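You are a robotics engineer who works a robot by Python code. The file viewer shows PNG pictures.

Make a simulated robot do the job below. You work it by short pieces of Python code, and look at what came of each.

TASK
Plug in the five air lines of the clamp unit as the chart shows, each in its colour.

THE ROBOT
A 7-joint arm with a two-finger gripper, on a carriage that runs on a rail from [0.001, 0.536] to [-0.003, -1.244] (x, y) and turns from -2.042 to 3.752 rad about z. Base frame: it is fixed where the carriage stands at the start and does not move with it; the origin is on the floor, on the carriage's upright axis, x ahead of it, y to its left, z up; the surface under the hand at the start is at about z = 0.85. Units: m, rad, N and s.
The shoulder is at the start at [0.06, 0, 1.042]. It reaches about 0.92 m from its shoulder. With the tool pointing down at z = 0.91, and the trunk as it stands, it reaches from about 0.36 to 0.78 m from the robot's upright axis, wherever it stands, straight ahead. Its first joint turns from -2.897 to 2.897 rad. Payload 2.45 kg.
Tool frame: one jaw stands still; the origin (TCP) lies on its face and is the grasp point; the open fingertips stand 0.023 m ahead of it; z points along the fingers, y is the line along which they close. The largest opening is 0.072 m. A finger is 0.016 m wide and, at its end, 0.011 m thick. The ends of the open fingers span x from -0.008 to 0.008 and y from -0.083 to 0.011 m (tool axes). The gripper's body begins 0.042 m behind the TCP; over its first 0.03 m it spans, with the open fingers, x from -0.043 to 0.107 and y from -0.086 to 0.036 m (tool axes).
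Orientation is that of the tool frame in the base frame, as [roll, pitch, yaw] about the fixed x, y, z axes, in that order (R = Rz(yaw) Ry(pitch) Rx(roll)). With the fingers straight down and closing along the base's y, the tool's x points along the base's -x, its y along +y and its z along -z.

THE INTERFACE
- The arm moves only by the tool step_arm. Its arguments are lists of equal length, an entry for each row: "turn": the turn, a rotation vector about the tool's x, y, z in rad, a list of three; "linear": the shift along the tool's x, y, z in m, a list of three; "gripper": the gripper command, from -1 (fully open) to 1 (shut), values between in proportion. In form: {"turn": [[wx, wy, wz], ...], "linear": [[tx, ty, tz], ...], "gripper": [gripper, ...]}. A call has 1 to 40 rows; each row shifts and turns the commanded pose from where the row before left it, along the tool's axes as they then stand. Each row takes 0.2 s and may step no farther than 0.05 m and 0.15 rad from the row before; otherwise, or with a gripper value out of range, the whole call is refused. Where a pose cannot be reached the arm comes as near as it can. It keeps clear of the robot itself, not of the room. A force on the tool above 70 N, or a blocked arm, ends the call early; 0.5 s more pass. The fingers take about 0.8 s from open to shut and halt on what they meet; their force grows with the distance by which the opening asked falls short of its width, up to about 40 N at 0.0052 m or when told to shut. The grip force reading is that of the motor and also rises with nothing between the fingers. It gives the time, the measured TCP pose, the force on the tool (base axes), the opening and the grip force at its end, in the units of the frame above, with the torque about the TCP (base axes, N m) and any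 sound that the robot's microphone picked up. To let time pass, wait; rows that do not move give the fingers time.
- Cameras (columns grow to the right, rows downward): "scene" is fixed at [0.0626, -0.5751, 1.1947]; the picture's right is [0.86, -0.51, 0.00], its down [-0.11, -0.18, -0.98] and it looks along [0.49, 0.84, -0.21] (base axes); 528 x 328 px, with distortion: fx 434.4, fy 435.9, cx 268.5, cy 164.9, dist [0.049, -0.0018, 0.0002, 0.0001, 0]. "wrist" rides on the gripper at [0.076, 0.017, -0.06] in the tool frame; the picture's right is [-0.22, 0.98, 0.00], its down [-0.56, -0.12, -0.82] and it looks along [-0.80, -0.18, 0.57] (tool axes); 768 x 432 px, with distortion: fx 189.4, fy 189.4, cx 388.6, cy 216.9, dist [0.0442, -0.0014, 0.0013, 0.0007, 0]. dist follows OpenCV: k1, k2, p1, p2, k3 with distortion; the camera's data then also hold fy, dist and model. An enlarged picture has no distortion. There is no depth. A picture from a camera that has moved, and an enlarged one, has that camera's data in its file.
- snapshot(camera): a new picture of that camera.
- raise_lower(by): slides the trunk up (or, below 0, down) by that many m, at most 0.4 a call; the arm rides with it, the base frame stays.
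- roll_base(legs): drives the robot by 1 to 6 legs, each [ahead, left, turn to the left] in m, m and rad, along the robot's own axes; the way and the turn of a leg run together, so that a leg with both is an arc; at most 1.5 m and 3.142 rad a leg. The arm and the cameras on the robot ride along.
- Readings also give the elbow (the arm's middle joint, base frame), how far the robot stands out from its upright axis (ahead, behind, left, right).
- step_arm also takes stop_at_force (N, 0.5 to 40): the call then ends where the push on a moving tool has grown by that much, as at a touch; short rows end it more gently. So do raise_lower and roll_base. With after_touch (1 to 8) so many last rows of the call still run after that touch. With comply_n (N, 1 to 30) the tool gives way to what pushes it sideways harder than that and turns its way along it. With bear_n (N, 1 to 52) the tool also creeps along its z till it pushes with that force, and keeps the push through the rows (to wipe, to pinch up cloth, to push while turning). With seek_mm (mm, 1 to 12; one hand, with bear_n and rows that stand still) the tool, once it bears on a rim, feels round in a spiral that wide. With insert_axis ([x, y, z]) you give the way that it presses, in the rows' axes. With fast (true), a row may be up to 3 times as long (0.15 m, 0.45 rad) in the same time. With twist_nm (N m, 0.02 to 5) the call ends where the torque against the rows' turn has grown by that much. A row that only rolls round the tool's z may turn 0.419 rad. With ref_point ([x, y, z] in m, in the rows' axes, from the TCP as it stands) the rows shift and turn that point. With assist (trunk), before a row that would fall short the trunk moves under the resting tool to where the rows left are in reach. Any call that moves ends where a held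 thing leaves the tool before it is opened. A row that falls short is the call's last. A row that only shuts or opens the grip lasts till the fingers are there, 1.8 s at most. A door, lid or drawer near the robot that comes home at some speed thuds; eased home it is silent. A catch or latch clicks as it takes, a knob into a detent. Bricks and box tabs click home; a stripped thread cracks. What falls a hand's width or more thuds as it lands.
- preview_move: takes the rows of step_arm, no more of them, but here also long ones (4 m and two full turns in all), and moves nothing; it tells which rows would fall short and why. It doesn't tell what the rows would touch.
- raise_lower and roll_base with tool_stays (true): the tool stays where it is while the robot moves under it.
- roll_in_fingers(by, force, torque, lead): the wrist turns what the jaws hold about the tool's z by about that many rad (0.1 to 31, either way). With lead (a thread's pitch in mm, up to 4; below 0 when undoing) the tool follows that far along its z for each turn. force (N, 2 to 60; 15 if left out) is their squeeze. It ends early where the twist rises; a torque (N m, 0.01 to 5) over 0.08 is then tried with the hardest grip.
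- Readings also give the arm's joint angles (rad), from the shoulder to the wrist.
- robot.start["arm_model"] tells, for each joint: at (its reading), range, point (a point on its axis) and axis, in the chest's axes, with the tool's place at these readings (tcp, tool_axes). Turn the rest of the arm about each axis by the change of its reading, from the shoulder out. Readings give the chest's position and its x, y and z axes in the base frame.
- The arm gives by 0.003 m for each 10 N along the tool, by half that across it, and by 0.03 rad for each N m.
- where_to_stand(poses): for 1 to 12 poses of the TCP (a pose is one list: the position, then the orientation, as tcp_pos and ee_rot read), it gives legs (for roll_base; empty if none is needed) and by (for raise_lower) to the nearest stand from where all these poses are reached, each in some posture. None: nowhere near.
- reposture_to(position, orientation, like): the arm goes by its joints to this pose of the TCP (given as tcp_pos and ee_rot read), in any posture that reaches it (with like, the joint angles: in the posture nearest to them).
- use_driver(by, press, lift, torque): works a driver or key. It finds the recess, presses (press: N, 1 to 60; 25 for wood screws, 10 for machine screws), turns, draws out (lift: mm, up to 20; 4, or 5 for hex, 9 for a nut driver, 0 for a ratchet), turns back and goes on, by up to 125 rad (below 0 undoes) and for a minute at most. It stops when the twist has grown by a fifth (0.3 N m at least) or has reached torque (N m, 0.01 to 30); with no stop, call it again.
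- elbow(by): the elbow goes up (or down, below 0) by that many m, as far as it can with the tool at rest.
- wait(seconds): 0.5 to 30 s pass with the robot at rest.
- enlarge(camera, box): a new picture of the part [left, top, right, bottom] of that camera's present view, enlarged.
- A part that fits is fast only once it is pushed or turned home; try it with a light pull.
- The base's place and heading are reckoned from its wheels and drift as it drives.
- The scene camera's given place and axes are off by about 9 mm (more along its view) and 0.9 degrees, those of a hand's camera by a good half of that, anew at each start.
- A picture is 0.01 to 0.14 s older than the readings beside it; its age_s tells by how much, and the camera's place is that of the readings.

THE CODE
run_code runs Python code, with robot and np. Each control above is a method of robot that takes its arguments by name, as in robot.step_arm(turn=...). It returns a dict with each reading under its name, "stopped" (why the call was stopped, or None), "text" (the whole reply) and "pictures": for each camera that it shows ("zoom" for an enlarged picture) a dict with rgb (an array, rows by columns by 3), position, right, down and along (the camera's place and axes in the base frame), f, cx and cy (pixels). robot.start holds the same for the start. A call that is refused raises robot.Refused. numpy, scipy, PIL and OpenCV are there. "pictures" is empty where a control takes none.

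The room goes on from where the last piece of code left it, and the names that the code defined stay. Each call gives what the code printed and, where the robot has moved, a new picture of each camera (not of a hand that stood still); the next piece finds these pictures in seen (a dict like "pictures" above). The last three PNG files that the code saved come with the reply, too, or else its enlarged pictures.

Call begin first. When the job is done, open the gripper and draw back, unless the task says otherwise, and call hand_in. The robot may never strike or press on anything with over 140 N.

Request:
begin()

```text
The code runs in /workdir/runs/start0.
t: 0.0
tcp_pos: [0.4607, 0.2283, 1.216]
ee_rot: [3.14, -0.002, 3.141]
wrist_force: [0.0, -0.1, -0.4]
ft_torque: [0.02, 0.01, -0.01]
width: 0.0718
finger_force: 0.0
joint angles: [-0.279, 0.255, 0.305, 1.531, -0.567, 1.635, 0.101]
elbow: [0.1881, 0.0475, 1.4282]
trunk travel left (down, up): [-0.525, 0.065]
robot x, y, heading: [0.0021, 0.0017, 0.002]
stands out: [0.51, 0.228, 0.746, 1.454]
chest position: [0.0002, -0.0002, 1.042]
chest axes: [[1.0, 0.0, 0.0], [0.0, 1.0, 0.0], [0.0, 0.0, 1.0]]
at 0 s; pictures: scene, wrist
```

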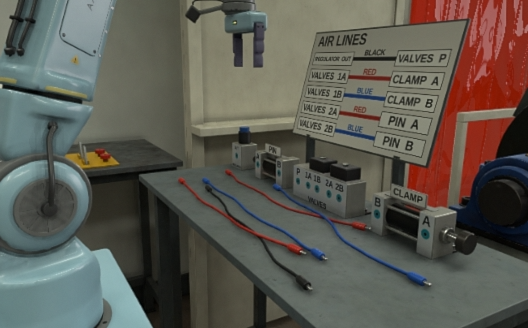

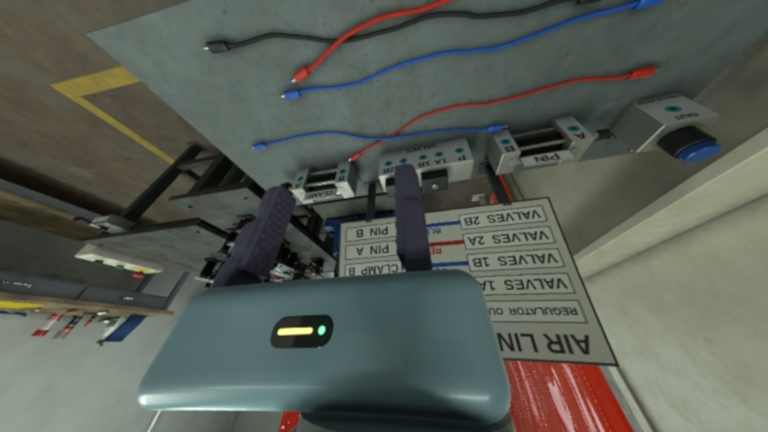

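```python
print(robot.start.keys())
print(robot.start['arm_model'])
for k,v in robot.start['pictures'].items():
    print(k,{a:b for a,b in v.items() if a!='rgb'})
from PIL import Image
a=robot.enlarge(camera='scene',box=[280,10,480,180])
b=robot.enlarge(camera='scene',box=[220,110,380,230])
c=robot.enlarge(camera='scene',box=[340,160,500,280])
print(a['pictures']['zoom']['rgb'].shape, {k:v for k,v in a['pictures']['zoom'].items() if k!='rgb'})
```

```text
dict_keys(['stopped', 'text', 't', 'tcp_pos', 'ee_rot', 'wrist_force', 'ft_torque', 'width', 'finger_force', 'joint angles', 'elbow', 'trunk travel left (down, up)', 'robot x, y, heading', 'stands out', 'chest position', 'chest axes', 'pictures', 'arm_model'])
{'at': [-0.27925, 0.25569, 0.30613, 1.531, -0.56776, 1.6345, 0.1021], 'range': [[-2.86234, 2.86234], [-1.46608, 2.05949], [-2.56563, 2.56563], [0.03491, 2.56563], [-2.86234, 2.86234], [-2.86234, 2.86234], [-3.00197, 3.00197]], 'point': [[0.06, 0.0, -0.1684], [0.06, 0.0, 0.0], [0.0896, 0.0085, 0.1178], [0.1894, 0.0491, 0.3835], [0.2818, 0.1076, 0.3998], [0.4609, 0.228, 0.3552], [0.4609, 0.228, 0.2852]], 'axis': [[0.0, 0.0, -1.0], [-0.2756, 0.9613, 0.0], [0.2431, 0.0697, 0.9675], [-0.5431, 0.8362, 0.0762], [0.8128, 0.5463, -0.2024], [-0.0882, 0.8614, -0.5003], [0.0, -0.0001, -1.0]], 'slides': [False, False, False, False, False, False, False], 'tcp': [0.4609, 0.228, 0.1736], 'tool_axes': [[-1.0, 0.0001, 0.0], [0.0001, 1.0, -0.0001], [0.0, -0.0001, -1.0]]}
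scene {'position': array([ 0.0626, -0.5751,  1.1947]), 'right': array([ 0.8622, -0.5066,  0.    ]), 'down': array([-0.1086, -0.1848, -0.9768]), 'along': array([ 0.4948,  0.8422, -0.2143]), 'f': 434.4, 'cx': 268.5, 'cy': 164.9, 'fy': 435.9, 'dist': array([ 0.049 , -0.0018,  0.0002,  0.0001,  0.    ]), 'model': 'radial', 'age_s': 0.111}
wrist {'position': array([0.3854, 0.244 , 1.2753]), 'right': array([ 0.2161,  0.9764, -0.0014]), 'down': array([ 0.5599, -0.1228,  0.8193]), 'along': array([ 0.7999, -0.1778, -0.5733]), 'f': 189.4, 'cx': 388.6, 'cy': 216.9, 'fy': 189.4, 'dist': array([ 0.0442, -0.0014,  0.0013,  0.0007,  0.    ]), 'model': 'radial', 'age_s': 0.119}
(328, 528, 3) {'position': array([ 0.0626, -0.5751,  1.1947]), 'right': array([ 0.8622, -0.5066,  0.    ]), 'down': array([-0.1086, -0.1848, -0.9768]), 'along': array([ 0.4948,  0.8422, -0.2143]), 'f': 846.4, 'cx': 49.1, 'cy': 298.9, 'age_s': 0.111}
at 0 s; pictures: 002_zoom.png, 003_zoom.png, 004_zoom.png
```

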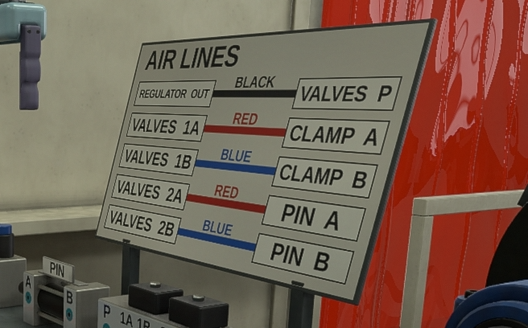

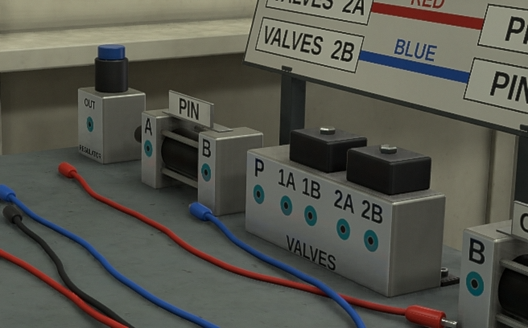

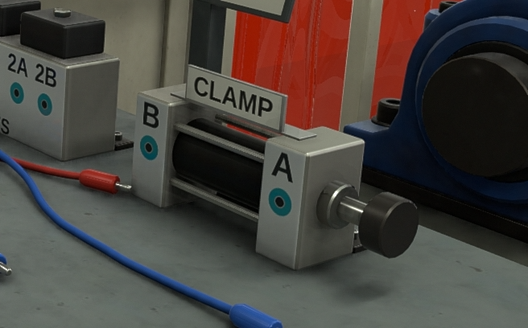

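```python
import numpy as np, cv2, time
from scipy.spatial.transform import Rotation as Rot
np.set_printoptions(precision=4,suppress=True,linewidth=150)
def save(img,name):
    Image.fromarray(np.ascontiguousarray(img).astype(np.uint8)).save(name)
def ray(p,u,v):
    fy=p.get('fy',p['f'])
    if 'dist' in p and p['dist'] is not None:
        K=np.array([[p['f'],0,p['cx']],[0,fy,p['cy']],[0,0,1]])
        x,y=cv2.undistortPointsIter(np.array([[[u,v]]],float),K,np.array(p['dist'],float),None,None,(3,100,1e-9))[0,0]
    else:
        x=(u-p['cx'])/p['f'];y=(v-p['cy'])/fy
    d=x*np.array(p['right'])+y*np.array(p['down'])+np.array(p['along'])
    return np.array(p['position']),d/np.linalg.norm(d)
def onz(p,u,v,z):
    o,d=ray(p,u,v); return o+d*(z-o[2])/d[2]
def proj(p,P):
    q=np.array(P)-p['position']
    x=q@p['right'];y=q@p['down'];z=q@p['along']
    x/=z;y/=z
    if 'dist' in p and p['dist'] is not None:
        k1,k2,p1,p2,k3=p['dist'];r2=x*x+y*y;s=1+k1*r2+k2*r2*r2+k3*r2**3
        x,y=x*s+2*p1*x*y+p2*(r2+2*x*x),y*s+p1*(r2+2*y*y)+2*p2*x*y
    return np.array([p['f']*x+p['cx'],p.get('fy',p['f'])*y+p['cy']])
def tri(rays):
    A=np.zeros((3,3));b=np.zeros(3)
    for o,d in rays:
        M=np.eye(3)-np.outer(d,d);A+=M;b+=M@o
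    P=np.linalg.solve(A,b)
    return P,[np.linalg.norm((np.eye(3)-np.outer(d,d))@(P-o)) for o,d in rays]
S0=robot.start['pictures']['scene'];W0=robot.start['pictures']['wrist']
for nm,s,w in [('blk tip',(308,287),(212,47)),('red',(297,250),(301,74)),('blue',(319,255),(291,95)),('blue2',(420,280),(260,147)),('red2',(360,226),(355,157)),('red2b',(229,173),(643,73)),('blue2b',(280,187),(496,128))]:
    print(nm,tri([ray(S0,*s),ray(W0,*w)]))
a=robot.enlarge(camera='scene',box=[160,160,320,260])
b=robot.enlarge(camera='scene',box=[270,210,440,310])
c=robot.enlarge(camera='wrist',box=[180,0,480,200])
```

```text
blk tip (array([ 0.432 , -0.0637,  0.8602]), [np.float64(0.0028174124140935425), np.float64(0.002817412414093424)])
red (array([0.4916, 0.0569, 0.8632]), [np.float64(0.003976343628877122), np.float64(0.003976343628877142)])
blue (array([0.5161, 0.0185, 0.8632]), [np.float64(0.0021216961137042233), np.float64(0.0021216961137042085)])
blue2 (array([ 0.6056, -0.1334,  0.8584]), [np.float64(0.0023033972685467196), np.float64(0.0023033972685468705)])
red2 (array([0.6773, 0.0887, 0.8655]), [np.float64(0.0028560298789560884), np.float64(0.002856029878956139)])
red2b (array([0.6218, 0.6283, 0.8783]), [np.float64(0.004113073415582678), np.float64(0.004113073415582914)])
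blue2b (array([0.6758, 0.4205, 0.8718]), [np.float64(0.008433013403851698), np.float64(0.008433013403851941)])
at 0 s; pictures: 005_zoom.png, 006_zoom.png, 007_zoom.png
```

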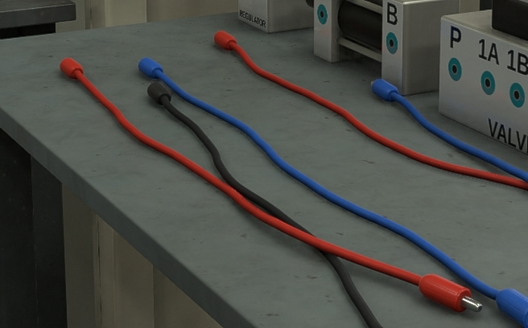

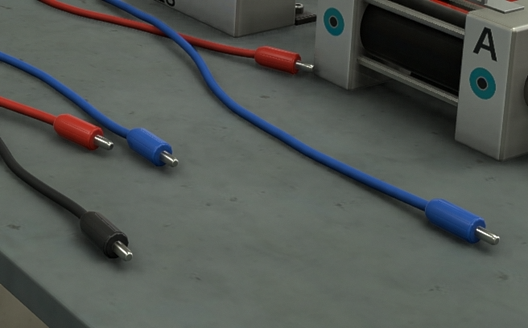

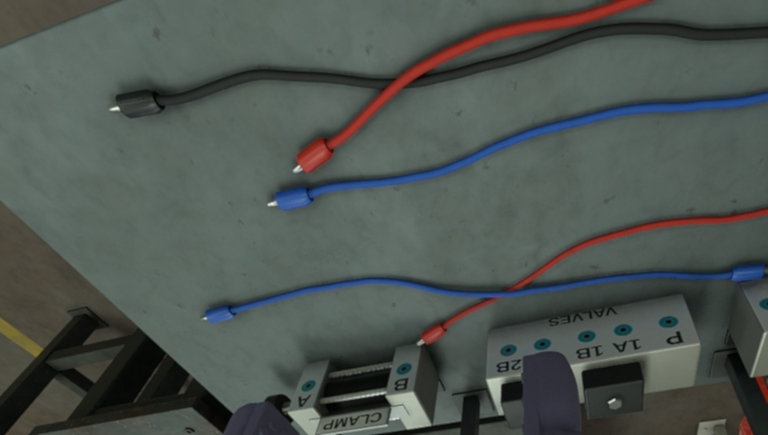

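```python
ST={'r':robot.start,'g':-1.0}
def RR(e): return Rot.from_euler('xyz',e).as_matrix()
def cur():
    r=ST['r']; return np.array(r['tcp_pos'],float),RR(r['ee_rot'])
Rdown=np.array([[-1,0,0],[0,1,0],[0,0,-1.]])
def Rz(a): return Rot.from_euler('z',a).as_matrix()
def Ry(a): return Rot.from_euler('y',a).as_matrix()
def Rx(a): return Rot.from_euler('x',a).as_matrix()
def ori(yaw=0,pitch=0,roll=0):
    # yaw about base z (0: camera looks +x); pitch>0: fingers point forward
    return Rz(np.radians(yaw))@Rx(np.radians(roll))@Ry(-np.radians(pitch))@Rdown
def mkrows(wps,step=0.04,astep=0.12,start=None):
    p,R=cur() if start is None else start
    T=[];L=[]
    for (p1,R1) in wps:
        p1=np.array(p1,float)
        if R1 is None: R1=R
        rv=Rot.from_matrix(R.T@R1).as_rotvec()
        n=max(1,int(np.ceil(np.linalg.norm(p1-p)/step)),int(np.ceil(np.linalg.norm(rv)/astep)))
        d=(p1-p)/n
        for i in range(n):
            L.append((R.T@d).tolist());T.append((rv/n).tolist())
            R=R@Rot.from_rotvec(rv/n).as_matrix();p=p+d
    return T,L
def brief(r):
    print('t=%.1f'%r['t'],'p',np.array(r['tcp_pos']),'rot',np.array(r['ee_rot']),'F',r['wrist_force'],'T',r['ft_torque'],'w',r['width'],'ff',r['finger_force'],'stop',r['stopped'])
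def step(T,L,G,**kw):
    r=robot.step_arm(turn=T,linear=L,gripper=G,**kw); ST['r']=r; ST['g']=G[-1]; return r
def go(wps,g=None,stp=0.04,astep=0.12,hold=0,verbose=True,**kw):
    if g is None: g=ST['g']
    T,L=mkrows(wps,stp,astep)
    T+= [[0,0,0]]*hold; L+=[[0,0,0]]*hold
    for i in range(0,len(T),40):
        r=step(T[i:i+40],L[i:i+40],[g]*len(T[i:i+40]),**kw)
        if r['stopped']: break
    if verbose: brief(r)
    return r
def mv(p,R=None,**kw): return go([(p,R)],**kw)
def prev(wps):
    T,L=mkrows(wps,0.5,1.0)
    return robot.preview_move(turn=T,linear=L,gripper=[ST['g']]*len(T))
r=mv([0.55,0.25,1.05],ori(0))
print(r['text'])
print(r['pictures'].keys())
```

```text
t=1.5 p [0.5509 0.2495 1.0489] rot [ 3.14  -0.002  3.141] F [-0.2, -0.7, 0.0] T [0.0, -0.01, 0.03] w 0.0718 ff 0.1 stop None
t: 1.5
tcp_pos: [0.5509, 0.2495, 1.0489]
ee_rot: [3.14, -0.002, 3.141]
wrist_force: [-0.2, -0.7, 0.0]
ft_torque: [0.0, -0.01, 0.03]
width: 0.0718
finger_force: 0.1
joint angles: [-0.3, 0.588, 0.262, 1.529, -0.506, 1.23, 0.264]
elbow: [0.3015, 0.0839, 1.3598]
joints allow a turn about the tool's z of: [4.712, -3.665]
trunk travel left (down, up): [-0.525, 0.065]
robot x, y, heading: [0.0021, 0.0017, 0.002]
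stands out: [0.605, 0.228, 0.746, 1.454]
chest position: [-0.0001, -0.0003, 1.042]
chest axes: [[1.0, 0.0, 0.0004], [0.0, 1.0, 0.0001], [-0.0004, -0.0001, 1.0]]
dict_keys([])
at 2 s; pictures: scene, wrist
```

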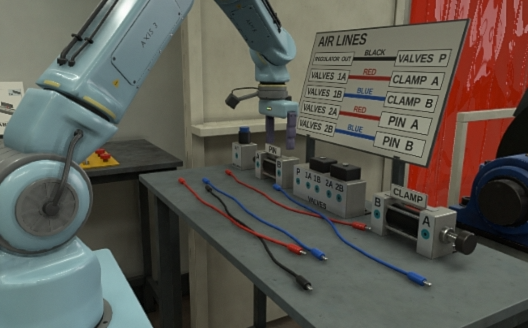

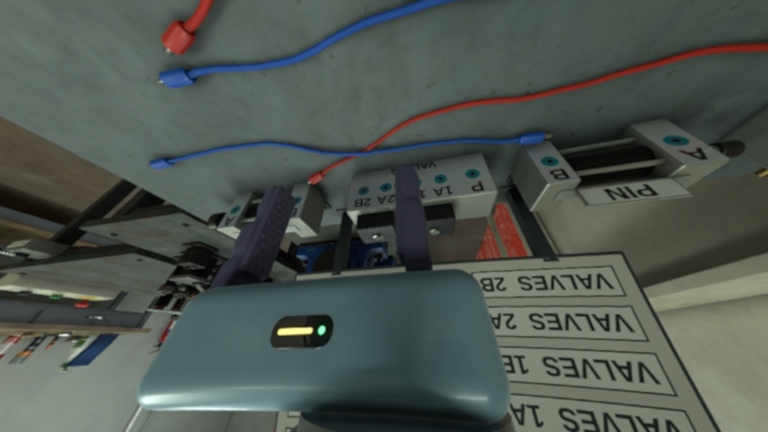

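```python
def teal(img,minA=4):
    hsv=cv2.cvtColor(np.ascontiguousarray(img).astype(np.uint8),cv2.COLOR_RGB2HSV)
    m=((hsv[...,0]>80)&(hsv[...,0]<103)&(hsv[...,1]>90)&(hsv[...,2]>35)).astype(np.uint8)
    n,lab,st,ce=cv2.connectedComponentsWithStats(cv2.morphologyEx(m,cv2.MORPH_CLOSE,np.ones((3,3),np.uint8)))
    return [(ce[i].round(1),st[i,4]) for i in range(1,n) if st[i,4]>=minA],m
W1=seen['wrist']
for nm,p in [('S0',S0),('W0',W0),('W1',W1)]:
    print(nm,[(tuple(c),a) for c,a in teal(p['rgb'])[0] if a<300 and (nm!='S0' or c[0]>200) and (nm=='S0' or c[1]<240)])
z=robot.enlarge(camera='wrist',box=[330,130,530,243])
```

```text
S0 [((np.float64(257.4), np.float64(164.2)), np.int32(5)), ((np.float64(278.5), np.float64(172.0)), np.int32(6)), ((np.float64(297.5), np.float64(180.5)), np.int32(8)), ((np.float64(307.8), np.float64(184.6)), np.int32(13)), ((np.float64(316.3), np.float64(188.0)), np.int32(13)), ((np.float64(328.4), np.float64(193.4)), np.int32(19)), ((np.float64(338.6), np.float64(197.4)), np.int32(21)), ((np.float64(376.5), np.float64(213.5)), np.int32(38)), ((np.float64(424.7), np.float64(233.6)), np.int32(63))]
W0 [((np.float64(672.4), np.float64(108.5)), np.int32(59)), ((np.float64(572.9), np.float64(128.1)), np.int32(44)), ((np.float64(505.0), np.float64(141.3)), np.int32(35)), ((np.float64(458.9), np.float64(149.8)), np.int32(22)), ((np.float64(438.8), np.float64(153.8)), np.int32(24)), ((np.float64(422.5), np.float64(157.0)), np.int32(18)), ((np.float64(402.9), np.float64(160.5)), np.int32(21)), ((np.float64(388.0), np.float64(163.0)), np.int32(13)), ((np.float64(342.0), np.float64(171.0)), np.int32(13)), ((np.float64(299.8), np.float64(178.4)), np.int32(12))]
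W1 [((np.float64(675.3), np.float64(140.1)), np.int32(175)), ((np.float64(549.1), np.float64(160.9)), np.int32(126)), ((np.float64(472.0), np.float64(173.4)), np.int32(91)), ((np.float64(440.0), np.float64(178.3)), np.int32(82)), ((np.float64(419.3), np.float64(181.4)), np.int32(9)), ((np.float64(385.2), np.float64(186.7)), np.int32(71)), ((np.float64(363.1), np.float64(190.6)), np.int32(57)), ((np.float64(297.8), np.float64(199.5)), np.int32(27)), ((np.float64(235.1), np.float64(209.4)), np.int32(39))]
at 2 s; pictures: 010_zoom.png
```

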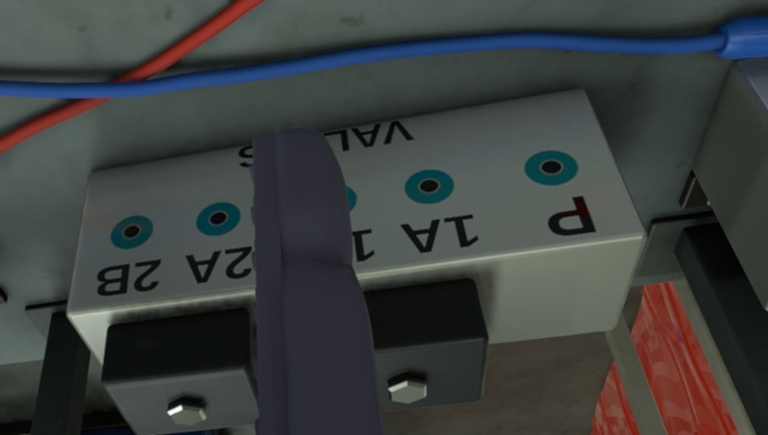

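```python
names=['OUT','PA','PB','P','1A','1B','2A','2B','CB','CA']
s0=[(235.5,155.8),(257.4,164.2),(278.5,172),(297.5,180.5),(307.8,184.6),(316.3,188),(328.4,193.4),(338.6,197.4),(376.5,213.5),(424.7,233.6)]
w0=[(672.4,108.5),(572.9,128.1),(505,141.3),(458.9,149.8),(438.8,153.8),(422.5,157),(402.9,160.5),(388,163),(342,171),(299.8,178.4)]
w1=[None,(675.3,140.1),(549.1,160.9),(472,173.4),(440,178.3),None,(385.2,186.7),(363.1,190.6),(297.8,199.5),(235.1,209.4)]
PORT={}
for n,a,b,c in zip(names,s0,w0,w1):
    rs=[ray(S0,*a),ray(W0,*b)]+([ray(W1,*c)] if c else [])
    P,e=tri(rs);PORT[n]=P
    print(n,P,np.array(e), tri(rs[1:])[0] if c else '')
```

```text
OUT [0.6709 0.6772 0.9198] [0.0025 0.0025] 
PA [0.6748 0.5413 0.9141] [0.0056 0.0042 0.0043] [0.6879 0.5604 0.8953]
PB [0.6767 0.427  0.9127] [0.0071 0.0038 0.0042] [0.6864 0.4372 0.8969]
P [0.6809 0.3386 0.9074] [0.0069 0.0033 0.0036] [0.6816 0.3409 0.9018]
1A [0.6831 0.2957 0.9055] [0.0073 0.0031 0.0042] [0.6862 0.2978 0.8968]
1B [0.684  0.2578 0.9074] [0.0047 0.0047] 
2A [0.6852 0.213  0.9026] [0.0066 0.0025 0.0043] [0.6933 0.2121 0.8888]
2B [0.6862 0.1763 0.9019] [0.0067 0.0032 0.004 ] [0.6915 0.1748 0.8911]
CB [0.6888 0.0558 0.8974] [0.0065 0.0036 0.0056] [0.7023 0.0441 0.8774]
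CA [ 0.6895 -0.0674  0.8964] [0.005  0.0024 0.0037] [ 0.6946 -0.0752  0.887 ]
at 2 s; pictures: none, as the robot has not moved
```

```python
def snapW():
    return robot.snapshot(camera='wrist')['pictures']['wrist']
def zoomAt(P,cam='wrist',w=128,base=None):
    if base is None: base=robot.snapshot(camera=cam)['pictures'][cam]
    H,Wd=base['rgb'].shape[:2]
    u,v=proj(base,P);h=w*H/Wd
    l=min(max(u-w/2,0),Wd-w);t=min(max(v-h/2,0),H-h)
    return robot.enlarge(camera=cam,box=[float(l),float(t),float(l+w),float(t+h)])['pictures']['zoom']
def ringfit(z,P,maxd=120):
    img=z['rgb'];hsv=cv2.cvtColor(np.ascontiguousarray(img).astype(np.uint8),cv2.COLOR_RGB2HSV)
    m=((hsv[...,0]>80)&(hsv[...,0]<103)&(hsv[...,1]>90)&(hsv[...,2]>30)).astype(np.uint8)
    m=cv2.morphologyEx(m,cv2.MORPH_OPEN,np.ones((2,2),np.uint8)) if False else m
    cs,_=cv2.findContours(m,cv2.RETR_EXTERNAL,cv2.CHAIN_APPROX_NONE)
    uv=proj(z,P);best=None
    for c in cs:
        if len(c)<30: continue
        e=cv2.fitEllipse(c);A=cv2.contourArea(c);Ae=np.pi*e[1][0]*e[1][1]/4
        d=np.linalg.norm(np.array(e[0])-uv)
        pts=c[:,0,:].astype(float)-e[0];a=np.radians(e[2])
        q=pts@np.array([[np.cos(a),-np.sin(a)],[np.sin(a),np.cos(a)]])
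        rr=np.hypot(q[:,0]/(e[1][0]/2),q[:,1]/(e[1][1]/2));err=np.std(rr)
        if err<0.04 and A>100 and d<maxd and (best is None or d<best[0]): best=(d,e,err)
    return best
t0=time.time()
b=snapW()
z=zoomAt(PORT['1A'],base=b)
print(time.time()-t0,{k:v for k,v in z.items() if k!='rgb'})
print(ringfit(z,PORT['1A']),proj(z,PORT['1A']))
```

```text
3.0072145462036133 {'position': array([0.4754, 0.2663, 1.1065]), 'right': array([0.216 , 0.9764, 0.    ]), 'down': array([ 0.5604, -0.1239,  0.8188]), 'along': array([ 0.7996, -0.1769, -0.574 ]), 'f': 1150.4, 'cx': 81.6, 'cy': 433.3, 'age_s': 0.09}
(np.float64(16.315679343431377), ((393.7364807128906, 202.20071411132812), (52.8526725769043, 76.46865844726562), 84.41674041748047), np.float64(0.009380563077021918)) [387.8743 217.4269]
at 2 s; pictures: 012_zoom.png
```

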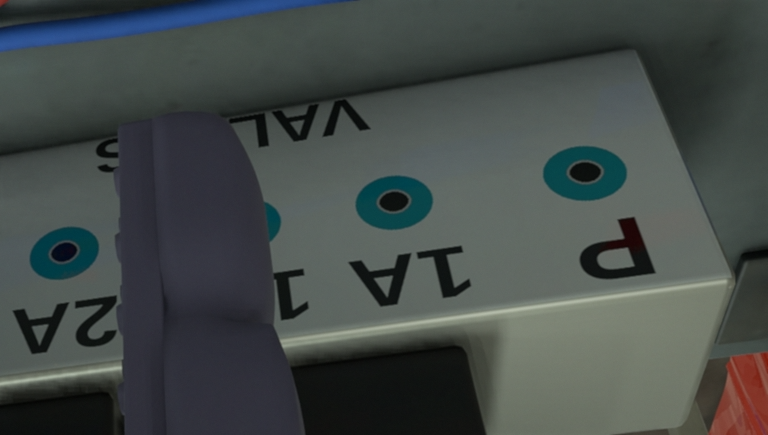

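```python
def meta(p): return {k:v for k,v in p.items() if k!='rgb'}
def obs_ports(which=None,w=192,maxd=45,maxdist=0.45,corr=lambda p:p):
    b=snapW();out={}
    todo=[]
    for n in (which or names):
        q=PORT[n]-b['position']
        if q@b['along']<0.05 or np.linalg.norm(q)>maxdist: continue
        u,v=proj(corr(b),PORT[n])
        if 20<u<748 and 10<v<300: todo.append(n)
    tried=set()
    for n in todo:
        if n in out or n in tried: continue
        z=zoomAt(PORT[n],base=corr(b),w=w)
        for m in todo:
            uv=proj(corr(z),PORT[m])
            if m not in out and 50<uv[0]<718 and 50<uv[1]<382:
                tried.add(m)
                dist=np.linalg.norm(PORT[m]-z['position'])
                f=ringfit(corr(z),PORT[m],maxd=0.016*z['f']/dist)
                if f: out[m]=(meta(z),np.array(f[1][0]),f[1])
    return out
for n in names: PORT[n][2]=0.897; PORT[n][0]=0.687
PORT['PA'][1]=0.558;PORT['PB'][1]=0.436;PORT['OUT'][1]=0.70;PORT['CB'][1]=0.05;PORT['CA'][1]=-0.072
CAL=[]
views=[((0.55,0.25,1.05),(0,0,0)),((0.58,0.30,0.96),(0,0,0)),((0.58,0.15,0.96),(25,0,0)),((0.58,0.40,0.97),(-25,0,0)),((0.55,0.25,0.96),(0,20,0)),((0.52,0.25,1.02),(0,-25,0))]
for p,o in views:
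    r=mv(p,ori(*o),hold=2)
    ob=obs_ports();CAL.append((r,ob));print(list(ob))
```

```text
t=2.2 p [0.5509 0.251  1.0493] rot [ 3.14  -0.002  3.141] F [-0.2, 0.5, 0.8] T [-0.01, 0.03, 0.0] w 0.0718 ff 0.0 stop None
['PA', 'PB', 'P', '1A', '2A', '2B']
t=3.5 p [0.579  0.2979 0.9601] rot [-3.138  0.007  3.141] F [0.1, 0.3, 0.0] T [0.01, -0.02, 0.0] w 0.0718 ff 0.1 stop None
['PA', 'PB', 'P', '1B', '2A', '2B']
t=4.8 p [0.5819 0.1515 0.9614] rot [-3.138 -0.003 -2.7  ] F [0.6, 0.4, 0.1] T [0.01, 0.03, 0.0] w 0.0718 ff 0.1 stop None
['PB', 'P', '1A', '1B', '2B']
t=6.9 p [0.5783 0.3999 0.9702] rot [ 3.139 -0.001  2.697] F [0.4, -0.7, -0.3] T [0.02, -0.01, -0.02] w 0.0718 ff 0.2 stop None
['PA', 'PB', '1A', '1B', '2A', '2B']
t=8.6 p [0.5527 0.2499 0.9612] rot [ 3.14   0.347 -3.136] F [0.0, 0.1, -0.2] T [0.0, -0.02, -0.03] w 0.0718 ff 0.0 stop None
['PB', 'P', '1A', '2A', '2B']
t=10.5 p [0.5189 0.25   1.0201] rot [ 3.141 -0.432  3.14 ] F [0.7, -0.1, -1.3] T [-0.03, -0.02, 0.01] w 0.0718 ff 0.0 stop None
['PA', 'PB', 'P', '1A', '2A', '2B', 'CB']
at 11 s; pictures: scene, wrist, 047_zoom.png, 048_zoom.png, 049_zoom.png
```

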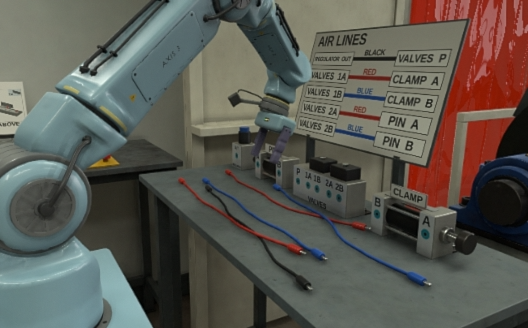

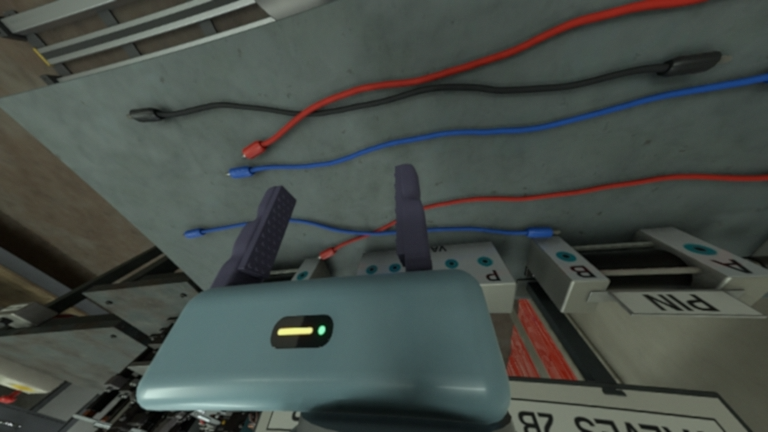

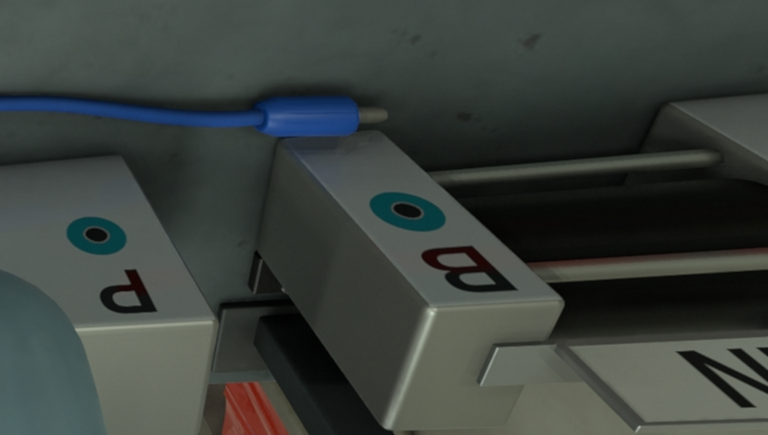

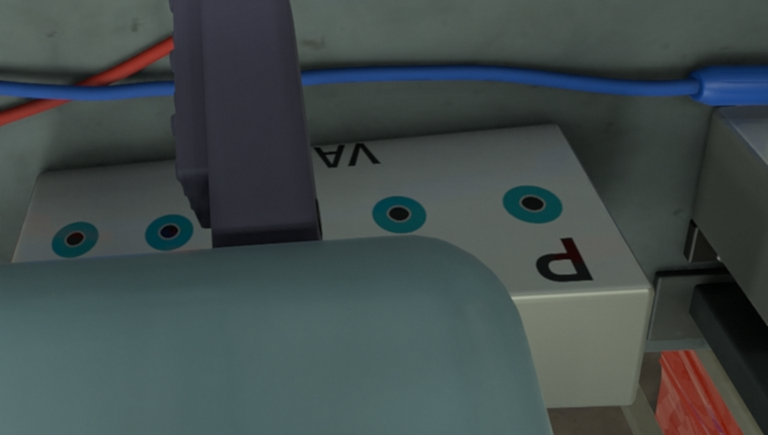

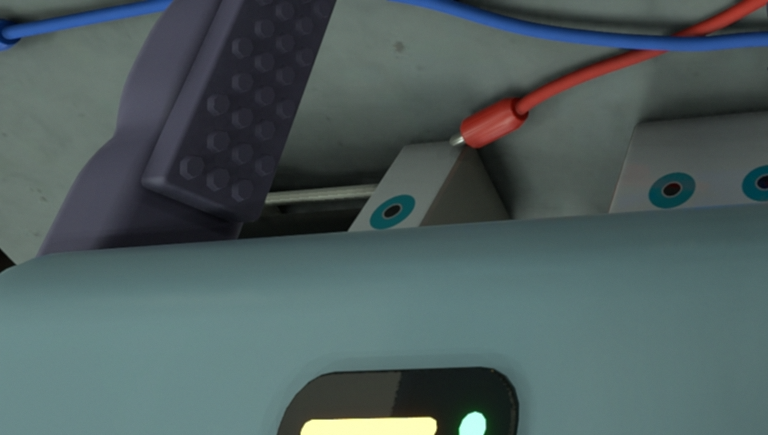

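```python
views=[((0.56,0.2,0.98),(0,0,20)),((0.56,0.3,0.98),(0,0,-20)),((0.55,0.48,0.97),(-45,0,0)),((0.58,0.52,0.96),(10,0,0)),((0.58,0.08,0.96),(0,0,0)),((0.58,0.0,0.97),(55,0,0)),((0.58,-0.02,0.96),(-10,0,0))]
for p,o in views:
    r=mv(p,ori(*o),hold=2)
    ob=obs_ports();CAL.append((r,ob));print(list(ob))
from scipy.optimize import least_squares
def applyc(p,x):
    C=np.column_stack([p['right'],p['down'],p['along']])
    U,_,Vt=np.linalg.svd(C);C=U@Vt
    q=dict(p);q['position']=p['position']+C@x[:3];C2=C@Rot.from_rotvec(x[3:6]).as_matrix()
    q['right'],q['down'],q['along']=C2.T
    return q
used=[n for n in names if sum(n in ob for _,ob in CAL)>=2]
def res(x):
    out=[]
    for r,ob in CAL:
        for n,(m,uv,e) in ob.items():
            if n in used:
                i=used.index(n);out+=list((proj(applyc(m,x),x[6+3*i:9+3*i])-uv)/m['f']*1000)
    return np.array(out)
x0=np.r_[np.zeros(6),np.concatenate([PORT[n] for n in used])]
print(np.std(res(x0)))
s=least_squares(res,x0,loss='soft_l1',f_scale=1.5);print(np.std(s.fun),np.abs(s.fun).max(),s.x[:6])
cov=np.linalg.inv(s.jac.T@s.jac)*np.var(s.fun);print(np.sqrt(np.diag(cov))[:12])
for i,n in enumerate(used): print(n,s.x[6+3*i:9+3*i])
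```

```text
t=12.0 p [0.5592 0.2009 0.9811] rot [ 2.796 -0.001  3.141] F [-0.4, 0.0, -0.3] T [-0.04, -0.02, 0.02] w 0.0718 ff 0.1 stop None
['PA', 'PB', 'P', '1A', '1B', '2B', 'CB']
t=13.9 p [0.5595 0.2989 0.979 ] rot [-2.796  0.001  3.142] F [0.2, 0.5, 0.6] T [0.01, 0.0, -0.01] w 0.0718 ff 0.0 stop None
['PB', 'P', '1A', '2A', '2B']
t=16.3 p [0.5528 0.4771 0.9679] rot [-3.138 -0.004  2.359] F [0.4, 0.4, 0.5] T [0.01, 0.03, 0.0] w 0.0718 ff 0.1 stop None
['PA', 'PB', '1A', '1B', '2A']
t=18.6 p [0.5733 0.5154 0.9632] rot [ 3.14   0.006 -3.087] F [-0.5, 0.4, 0.6] T [-0.02, 0.02, 0.02] w 0.0718 ff 0.0 stop None
['OUT', 'PA', 'PB']
t=21.9 p [0.5788 0.0797 0.9601] rot [-3.141  0.003 -3.14 ] F [-0.7, 0.4, -0.8] T [-0.02, -0.01, -0.01] w 0.0718 ff 0.1 stop None
['P', '1A', '1B', '2A', '2B', 'CB', 'CA']
t=24.0 p [ 0.5803 -0.0006  0.9693] rot [ 3.138 -0.004 -2.182] F [-0.1, 0.3, 0.7] T [-0.03, 0.01, 0.02] w 0.0718 ff 0.1 stop None
['P', '1A', '1B', '2A', 'CB', 'CA']
t=26.5 p [ 0.5801 -0.0186  0.96  ] rot [ 3.139 -0.001  2.967] F [0.7, 0.5, 0.9] T [-0.01, 0.02, -0.06] w 0.0718 ff 0.0 stop None
['CB', 'CA']
14.772535420222335
6.303261926833876 60.027828921534805 [-0.0026  0.0006 -0.0034  0.001  -0.0053  0.0013]
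[0.0026 0.0029 0.0015 0.0074 0.0062 0.0044 0.0016 0.0019 0.0027 0.0016 0.0021 0.0023]
PA [0.6913 0.5622 0.8934]
PB [0.6915 0.4385 0.8923]
P [0.6919 0.342  0.8916]
1A [0.6909 0.2952 0.8919]
1B [0.6914 0.2576 0.8916]
2A [0.691  0.2094 0.8912]
2B [0.6911 0.1713 0.8912]
CB [0.6899 0.0473 0.8926]
CA [ 0.6899 -0.0769  0.8921]
at 27 s; pictures: scene, wrist, 087_zoom.png, 088_zoom.png, 089_zoom.png
```

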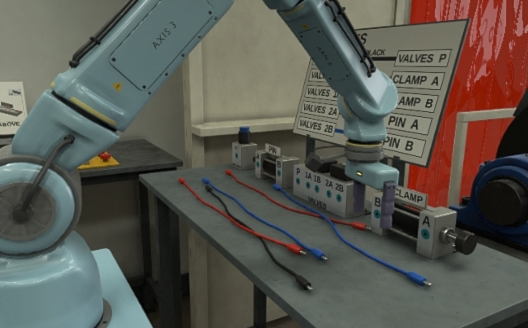

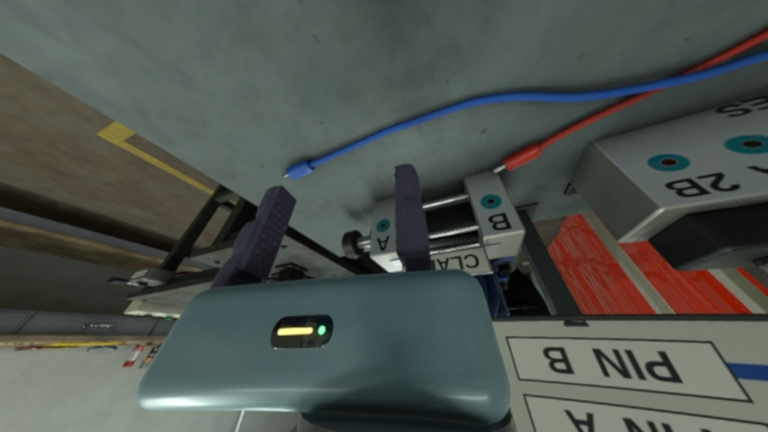

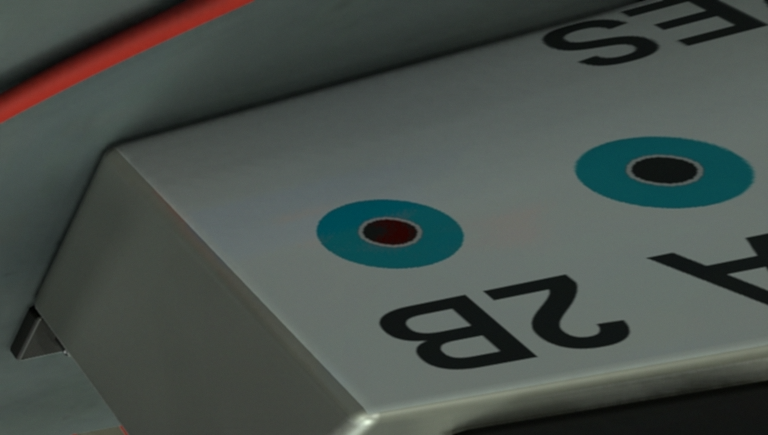

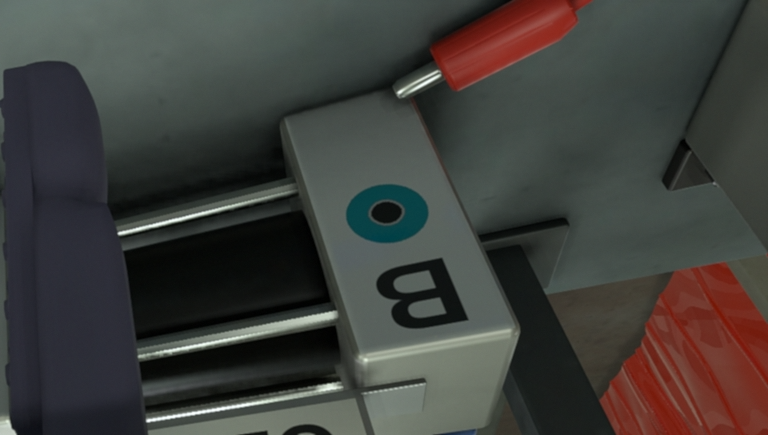

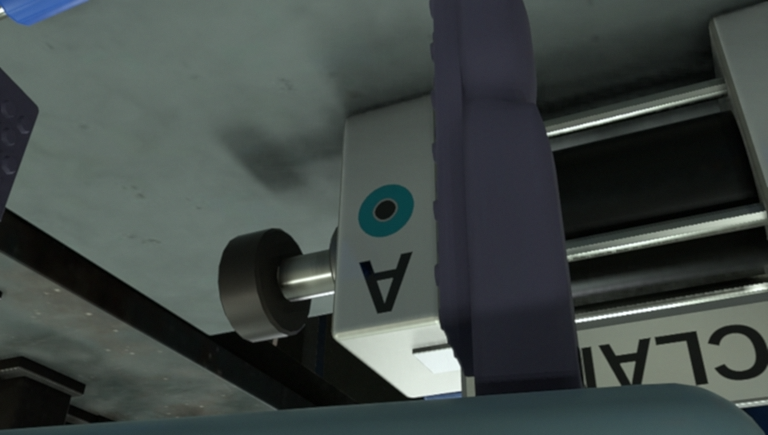

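```python
def listres(x):
    for k,(r,ob) in enumerate(CAL):
        print(k,' '.join('%s:(%.1f,%.1f)'%(n,*((proj(applyc(m,x),x[6+3*used.index(n):9+3*used.index(n)])-uv)/m['f']*1000)) for n,(m,uv,e) in ob.items() if n in used))
listres(s.x)
for r,ob in CAL:
    for n in list(ob):
        if n in used:
            m,uv,e=ob[n];i=used.index(n)
            if np.linalg.norm((proj(applyc(m,s.x),s.x[6+3*i:9+3*i])-uv)/m['f']*1000)>12: print('drop',n);del ob[n]
s=least_squares(res,s.x,loss='soft_l1',f_scale=1.5);print(np.std(s.fun),np.abs(s.fun).max(),s.x[:6])
cov=np.linalg.inv(s.jac.T@s.jac)*np.var(s.fun);print(np.sqrt(np.diag(cov))[:12])
for i,n in enumerate(used): print(n,s.x[6+3*i:9+3*i])
listres(s.x)
```

```text
0 PA:(7.0,2.7) PB:(2.3,2.3) P:(3.6,2.9) 1A:(1.1,2.3) 2A:(2.8,1.9) 2B:(2.9,2.2)
1 PA:(-1.5,0.9) PB:(-5.2,-0.3) P:(-2.1,-0.5) 1B:(-2.7,0.3) 2A:(-3.1,-1.1) 2B:(-3.0,-0.4)
2 PB:(2.2,4.0) P:(0.3,2.3) 1A:(0.0,1.1) 1B:(0.2,1.4) 2B:(-0.2,-0.7)
3 PA:(4.2,-5.3) PB:(1.8,-2.1) 1A:(-0.4,0.8) 1B:(2.7,0.8) 2A:(1.4,-0.2) 2B:(1.2,1.4)
4 PB:(8.2,-0.8) P:(6.1,0.3) 1A:(2.0,1.6) 2A:(0.9,1.3) 2B:(-0.0,2.3)
5 PA:(-5.2,0.3) PB:(-6.0,-0.4) P:(-1.8,0.0) 1A:(-3.2,-0.6) 2A:(0.5,-1.0) 2B:(1.2,-0.7) CB:(0.8,1.5)
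6 PA:(-0.2,-0.5) PB:(-1.6,-0.5) P:(-0.5,-1.4) 1A:(-1.9,-2.3) 1B:(0.0,-2.1) 2B:(-0.5,-3.3) CB:(-1.2,0.1)
7 PB:(-4.4,4.3) P:(-0.4,5.5) 1A:(-3.6,4.6) 2A:(-0.6,5.0) 2B:(-0.2,5.7)
8 PA:(-0.2,3.6) PB:(-0.4,4.6) 1A:(60.0,-29.8) 1B:(0.4,6.0) 2A:(-0.9,5.3)
9 PA:(-1.6,-4.5) PB:(0.9,-4.8)
10 P:(-0.2,-3.4) 1A:(0.2,-3.5) 1B:(0.3,-1.9) 2A:(-0.1,-3.1) 2B:(-0.3,-1.7) CB:(0.4,3.4) CA:(0.4,4.1)
11 P:(-0.5,-1.5) 1A:(0.4,-2.4) 1B:(-0.8,-2.6) 2A:(-0.7,-4.5) CB:(-0.0,-3.9) CA:(0.4,-8.1)
12 CB:(0.5,-0.8) CA:(0.6,0.7)
drop 1A
2.705119246388941 8.069097742205487 [-0.0025  0.0005 -0.0034  0.0007 -0.0057  0.0014]
[0.0011 0.0013 0.0007 0.0033 0.0027 0.0019 0.0007 0.0008 0.0012 0.0007 0.0009 0.001 ]
PA [0.6914 0.5622 0.8933]
PB [0.6916 0.4384 0.8922]
P [0.692  0.342  0.8916]
1A [0.6911 0.2954 0.8917]
1B [0.6914 0.2576 0.8917]
2A [0.691  0.2094 0.8913]
2B [0.6911 0.1713 0.8913]
CB [0.6899 0.0473 0.8927]
CA [ 0.6899 -0.0769  0.8921]
0 PA:(7.1,2.5) PB:(2.3,2.2) P:(3.7,2.9) 1A:(1.8,2.1) 2A:(2.8,1.8) 2B:(2.9,2.1)
1 PA:(-1.9,0.8) PB:(-5.4,-0.2) P:(-2.2,-0.4) 1B:(-2.9,0.3) 2A:(-3.2,-1.0) 2B:(-3.0,-0.3)
2 PB:(2.1,3.9) P:(0.2,2.2) 1A:(-0.1,0.9) 1B:(0.0,1.4) 2B:(-0.3,-0.7)
3 PA:(3.8,-5.1) PB:(1.6,-2.0) 1A:(0.9,0.2) 1B:(2.7,0.8) 2A:(1.5,-0.2) 2B:(1.3,1.4)
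4 PB:(8.1,-0.9) P:(6.0,0.2) 1A:(2.6,1.1) 2A:(0.8,1.3) 2B:(-0.0,2.4)
5 PA:(-5.1,0.4) PB:(-6.0,-0.4) P:(-1.7,0.1) 1A:(-2.5,-0.7) 2A:(0.5,-1.1) 2B:(1.2,-0.8) CB:(0.9,1.3)
6 PA:(-0.0,-0.7) PB:(-1.5,-0.6) P:(-0.5,-1.4) 1A:(-1.7,-2.5) 1B:(-0.1,-2.1) 2B:(-0.5,-3.2) CB:(-1.1,0.2)
7 PB:(-4.7,4.3) P:(-0.4,5.5) 1A:(-2.5,4.5) 2A:(-0.7,5.0) 2B:(-0.3,5.7)
8 PA:(-0.2,3.6) PB:(-0.4,4.7) 1B:(0.6,5.9) 2A:(-0.8,5.2)
9 PA:(-1.8,-4.5) PB:(0.9,-4.7)
10 P:(-0.1,-3.4) 1A:(0.0,-3.7) 1B:(0.4,-2.0) 2A:(-0.1,-3.0) 2B:(-0.3,-1.6) CB:(0.3,3.5) CA:(0.4,4.1)
11 P:(-0.6,-1.7) 1A:(0.1,-2.8) 1B:(-0.7,-2.7) 2A:(-0.6,-4.7) CB:(0.0,-3.9) CA:(0.4,-7.8)
12 CB:(0.5,-0.7) CA:(0.5,0.7)
at 27 s; pictures: none, as the robot has not moved
```

```python
def projx(m,x,P,k):
    q=applyc(m,x);d=P-q['position'];a=np.array([d@q['right'],d@q['down']])/(d@q['along'])
    a=a*(1+k[0]+k[1]*(a@a))+k[2:4]*0.01
    return a*m['f']+[m['cx'],m['cy']]
def res2(x,mask):
    out=[];k=x[-4:]*mask
    for r,ob in CAL:
        for n,(m,uv,e) in ob.items():
            if n in used:
                i=used.index(n);out+=list((projx(m,x,x[6+3*i:9+3*i],k)-uv)/m['f']*1000)
    return np.r_[out,x[-4:]*0.1]
for mask in ([1,0,0,0],[1,1,0,0],[1,1,1,1]):
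    s2=least_squares(res2,np.r_[s.x,0,0,0,0],args=(np.array(mask),),loss='soft_l1',f_scale=1.5);print(np.std(s2.fun),s2.x[:6],s2.x[-4:],s2.x[15:18])
# per-view pose noise model
def res3(x):
    out=[];nb=6+3*len(used)
    for k,(r,ob) in enumerate(CAL):
        dv=x[nb+6*k:nb+6*k+6]
        for n,(m,uv,e) in ob.items():
            if n in used:
                i=used.index(n);out+=list((proj(applyc(m,x[:6]+dv),x[6+3*i:9+3*i])-uv)/m['f']*1000/0.6)
        out+=list(dv[:3]/0.0005)+list(dv[3:]/0.002)
    return np.array(out)
s3=least_squares(res3,np.r_[s.x,np.zeros(6*len(CAL))]);print(np.std(s3.fun),s3.x[:6])
nb=6+3*len(used)
print(s3.x[6:nb].reshape(-1,3));print(s3.x[nb:].reshape(-1,6)*1000)
cov=np.linalg.inv(s3.jac.T@s3.jac);print(np.sqrt(np.diag(cov))[:12])
```

```text
2.6399307136892065 [-0.0021 -0.0001 -0.0049 -0.0012 -0.0056  0.0018] [0.0075 0.     0.     0.    ] [0.6912 0.2958 0.8916]
2.647040384283758 [-0.0027 -0.0001 -0.0058 -0.0012 -0.0038  0.0019] [0.0104 0.0021 0.     0.    ] [0.6912 0.2957 0.8916]
2.3587266775893823 [-0.0035 -0.0015 -0.004   0.0127 -0.0071  0.0019] [ 0.0038 -0.0004 -0.5593 -2.0408] [0.6915 0.2953 0.8916]
0.5194121247651148 [-0.0031  0.0008 -0.0043 -0.0069 -0.0029  0.0016]
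[[ 0.6915  0.562   0.8955]
 [ 0.6916  0.4385  0.8949]
 [ 0.6916  0.3416  0.8945]
 [ 0.6915  0.2956  0.8944]
 [ 0.6915  0.2576  0.8943]
 [ 0.6914  0.2095  0.8941]
 [ 0.6915  0.1714  0.8939]
 [ 0.6908  0.0474  0.894 ]
 [ 0.6908 -0.077   0.8936]]
[[ 0.2084  0.1571 -0.1515 -0.5152  1.6555  0.5191]
 [-0.5816  0.1276 -0.1605 -0.2461 -0.8012  0.4923]
 [-0.177   0.0635 -0.0535 -0.6754  0.5174  1.5534]
 [ 0.4214 -0.1188 -0.3868 -0.1403  0.3033  0.0777]
 [ 0.2452  0.5571 -1.0723 -1.8481  1.4848 -0.7385]
 [-0.1532 -0.0862  1.0749  1.7411 -0.3642 -0.6073]
 [ 0.6914 -0.5585  0.0078  1.2456  0.3717 -0.0249]
 [-0.4976  0.6726  0.5197 -2.8225 -2.5053  0.192 ]
 [-0.1047  0.5559 -0.5123 -1.5151 -0.0409  1.6239]
 [-0.1392 -0.5966  0.6563  2.2314 -0.4143 -0.9596]
 [ 0.2163  0.1276 -0.0128 -0.8172  0.3427 -1.5589]
 [-0.2717 -0.7402 -0.12    2.9684 -1.0233  0.1614]
 [ 0.1424 -0.1611  0.211   0.3934  0.4737 -0.7307]]
[0.0006 0.0007 0.0008 0.0016 0.0017 0.0015 0.0009 0.0006 0.001  0.0006 0.0006 0.0009]
at 27 s; pictures: none, as the robot has not moved
```

```python
CX=s3.x[:6].copy()
for i,n in enumerate(used): PORT[n]=s3.x[6+3*i:9+3*i].copy()
PORT['OUT']=np.array([0.6915,0.70,0.895])
def C(p): return applyc(p,CX)
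def draw(p,pts,col=(255,255,0),img=None,line=True):
    img=np.ascontiguousarray(p['rgb']).copy() if img is None else img
    uv=[proj(p,P) for P in pts]
    for i,a in enumerate(uv):
        cv2.circle(img,(int(round(a[0])),int(round(a[1]))),2,col,-1)
        if line and i: cv2.line(img,tuple(int(round(v)) for v in uv[i-1]),tuple(int(round(v)) for v in a),col,1)
    return img
def T2B(v):
    p,R=cur(); return p+R@np.array(v)
b=snapW()
z=C(zoomAt(T2B([0,0,0.0]),base=C(b),w=220))
img=draw(z,[T2B(v) for v in [(0.008,0,-0.02),(0.008,0,0.023),(0.008,0.011,0.023),(0.008,0.011,0.0),(0.008,0,0),(-0.008,0,0),(-0.008,0,0.023),(0.008,0,0.023)]])
save(img,'a.png')
z=C(zoomAt(T2B([0,-0.072,0.0]),base=C(b),w=220))
img=draw(z,[T2B(np.array(v)+[0,-0.0718,0]) for v in [(0.008,0,-0.02),(0.008,0,0.023),(0.008,-0.011,0.023),(0.008,-0.011,0.0),(0.008,0,0),(-0.008,0,0),(-0.008,0,0.023),(0.008,0,0.023)]])
save(img,'b.png')
```

```text
at 27 s; pictures: a.png, b.png
```

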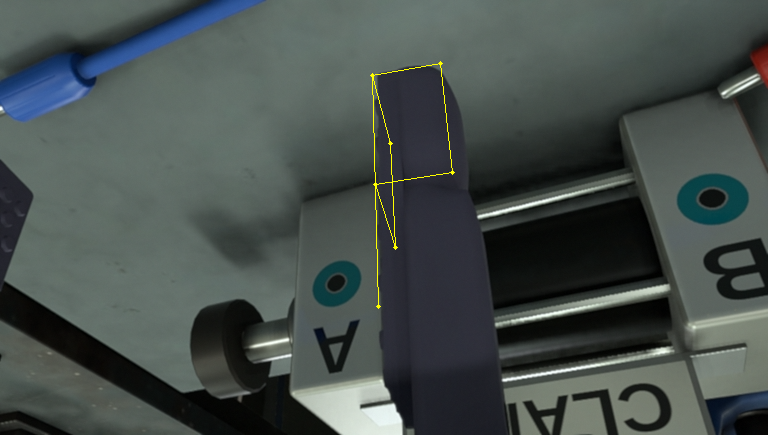

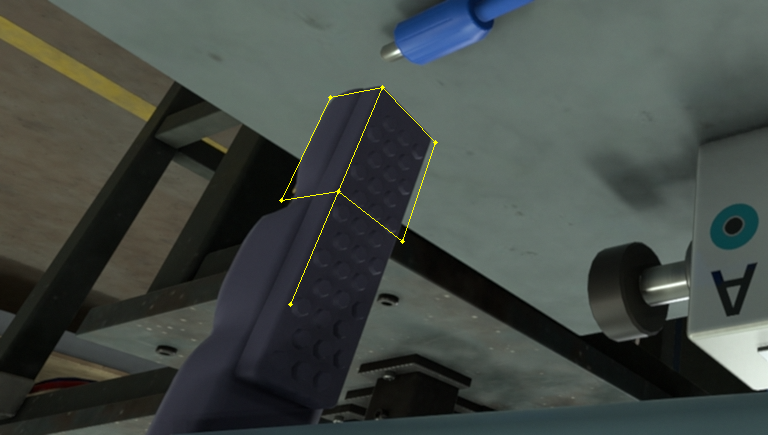

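```python
def projN(p,P):
    q=P-p['position'];z=q@p['along'];x=(q@p['right'])/z;y=(q@p['down'])/z
    if 'dist' in p and p['dist'] is not None:
        k1,k2,p1,p2,k3=p['dist'];r2=np.minimum(x*x+y*y,9);s_=1+k1*r2+k2*r2*r2
        x,y=x*s_+2*p1*x*y+p2*(r2+2*x*x),y*s_+p1*(r2+2*y*y)+2*p2*x*y
    u=p['f']*x+p['cx'];v=p.get('fy',p['f'])*y+p['cy']
    u=np.where(z>0.01,u,-1e4)
    return u,v
def ortho(pics,xr,yr,z=0.857,res=0.001,grid=0.05,mask=True):
    # up = +x, left = +y
    xs=np.arange(xr[1],xr[0],-res);ys=np.arange(yr[1],yr[0],-res)
    X,Y=np.meshgrid(xs,ys,indexing='ij');P=np.stack([X,Y,np.full_like(X,z)],-1)
    out=np.zeros(X.shape+(3,),np.uint8);best=np.zeros(X.shape)
    for p in pics:
        u,v=projN(p,P);H,W=p['rgb'].shape[:2]
        im=cv2.remap(np.ascontiguousarray(p['rgb']),u.astype(np.float32),v.astype(np.float32),cv2.INTER_CUBIC)
        q=P-p['position'];d=np.linalg.norm(q,axis=-1)
        ok=(u>0)&(u<W-1)&(v>0)&(v<H-1)
        sc=ok*p['f']/d*(np.abs(q[...,2])/d)**2
        if mask and len(pics)>1:
            a=189.4*(q@p['right'])/(q@p['along'])+388.6;b_=189.4*(q@p['down'])/(q@p['along'])+216.9
            occ=((b_>265)&(a>130)&(a<520))|((b_>158)&(a>388)&(a<436))|((b_>180)&(a>205)&(a<302))
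            sc=np.where(occ,sc*1e-3,sc)
        m=sc>best;out[m]=im[m];best[m]=sc[m]
    if grid:
        for gx in np.arange(np.ceil(xr[0]/grid)*grid,xr[1],grid):
            r_=int(round((xr[1]-gx)/res));
            if 0<=r_<out.shape[0]: out[r_,::4]=(255,255,0);cv2.putText(out,'%.2f'%gx,(2,r_-2),0,0.38,(255,255,0),1)
        for gy in np.arange(np.ceil(yr[0]/grid)*grid,yr[1],grid):
            c_=int(round((yr[1]-gy)/res));
            if 0<=c_<out.shape[1]: out[::4,c_]=(255,255,0);cv2.putText(out,'%.2f'%gy,(c_+2,out.shape[0]-4),0,0.38,(255,255,0),1)
    return out
def tiles(boxes=((0,0,384,216),(384,0,768,216),(192,0,576,216))):
    return [C(robot.enlarge(camera='wrist',box=list(b))['pictures']['zoom']) for b in boxes]
MAP=[]
for y in (-0.02,0.25,0.5):
    mv([0.55,y,1.06],ori(0,-25),hold=2)
    MAP+=tiles()+[C(snapW())]
save(ortho(MAP,(0.33,0.8),(-0.25,0.8)),'a.png')
```

```text
t=28.0 p [ 0.5499 -0.0203  1.0586] rot [-3.14  -0.428  3.134] F [-0.4, -0.1, -0.2] T [-0.01, -0.04, -0.02] w 0.0718 ff 0.1 stop None
t=30.2 p [0.55   0.2501 1.0618] rot [-3.141 -0.442 -3.14 ] F [-0.4, 0.0, 0.5] T [0.01, 0.01, 0.01] w 0.0718 ff 0.0 stop None
t=32.1 p [0.5471 0.4314 1.0582] rot [-3.138 -0.44   3.141] F [1.2, 0.0, -0.8] T [-0.02, 0.01, 0.03] w 0.0718 ff 0.0 stop None
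at 32 s; pictures: scene, wrist, a.png
```

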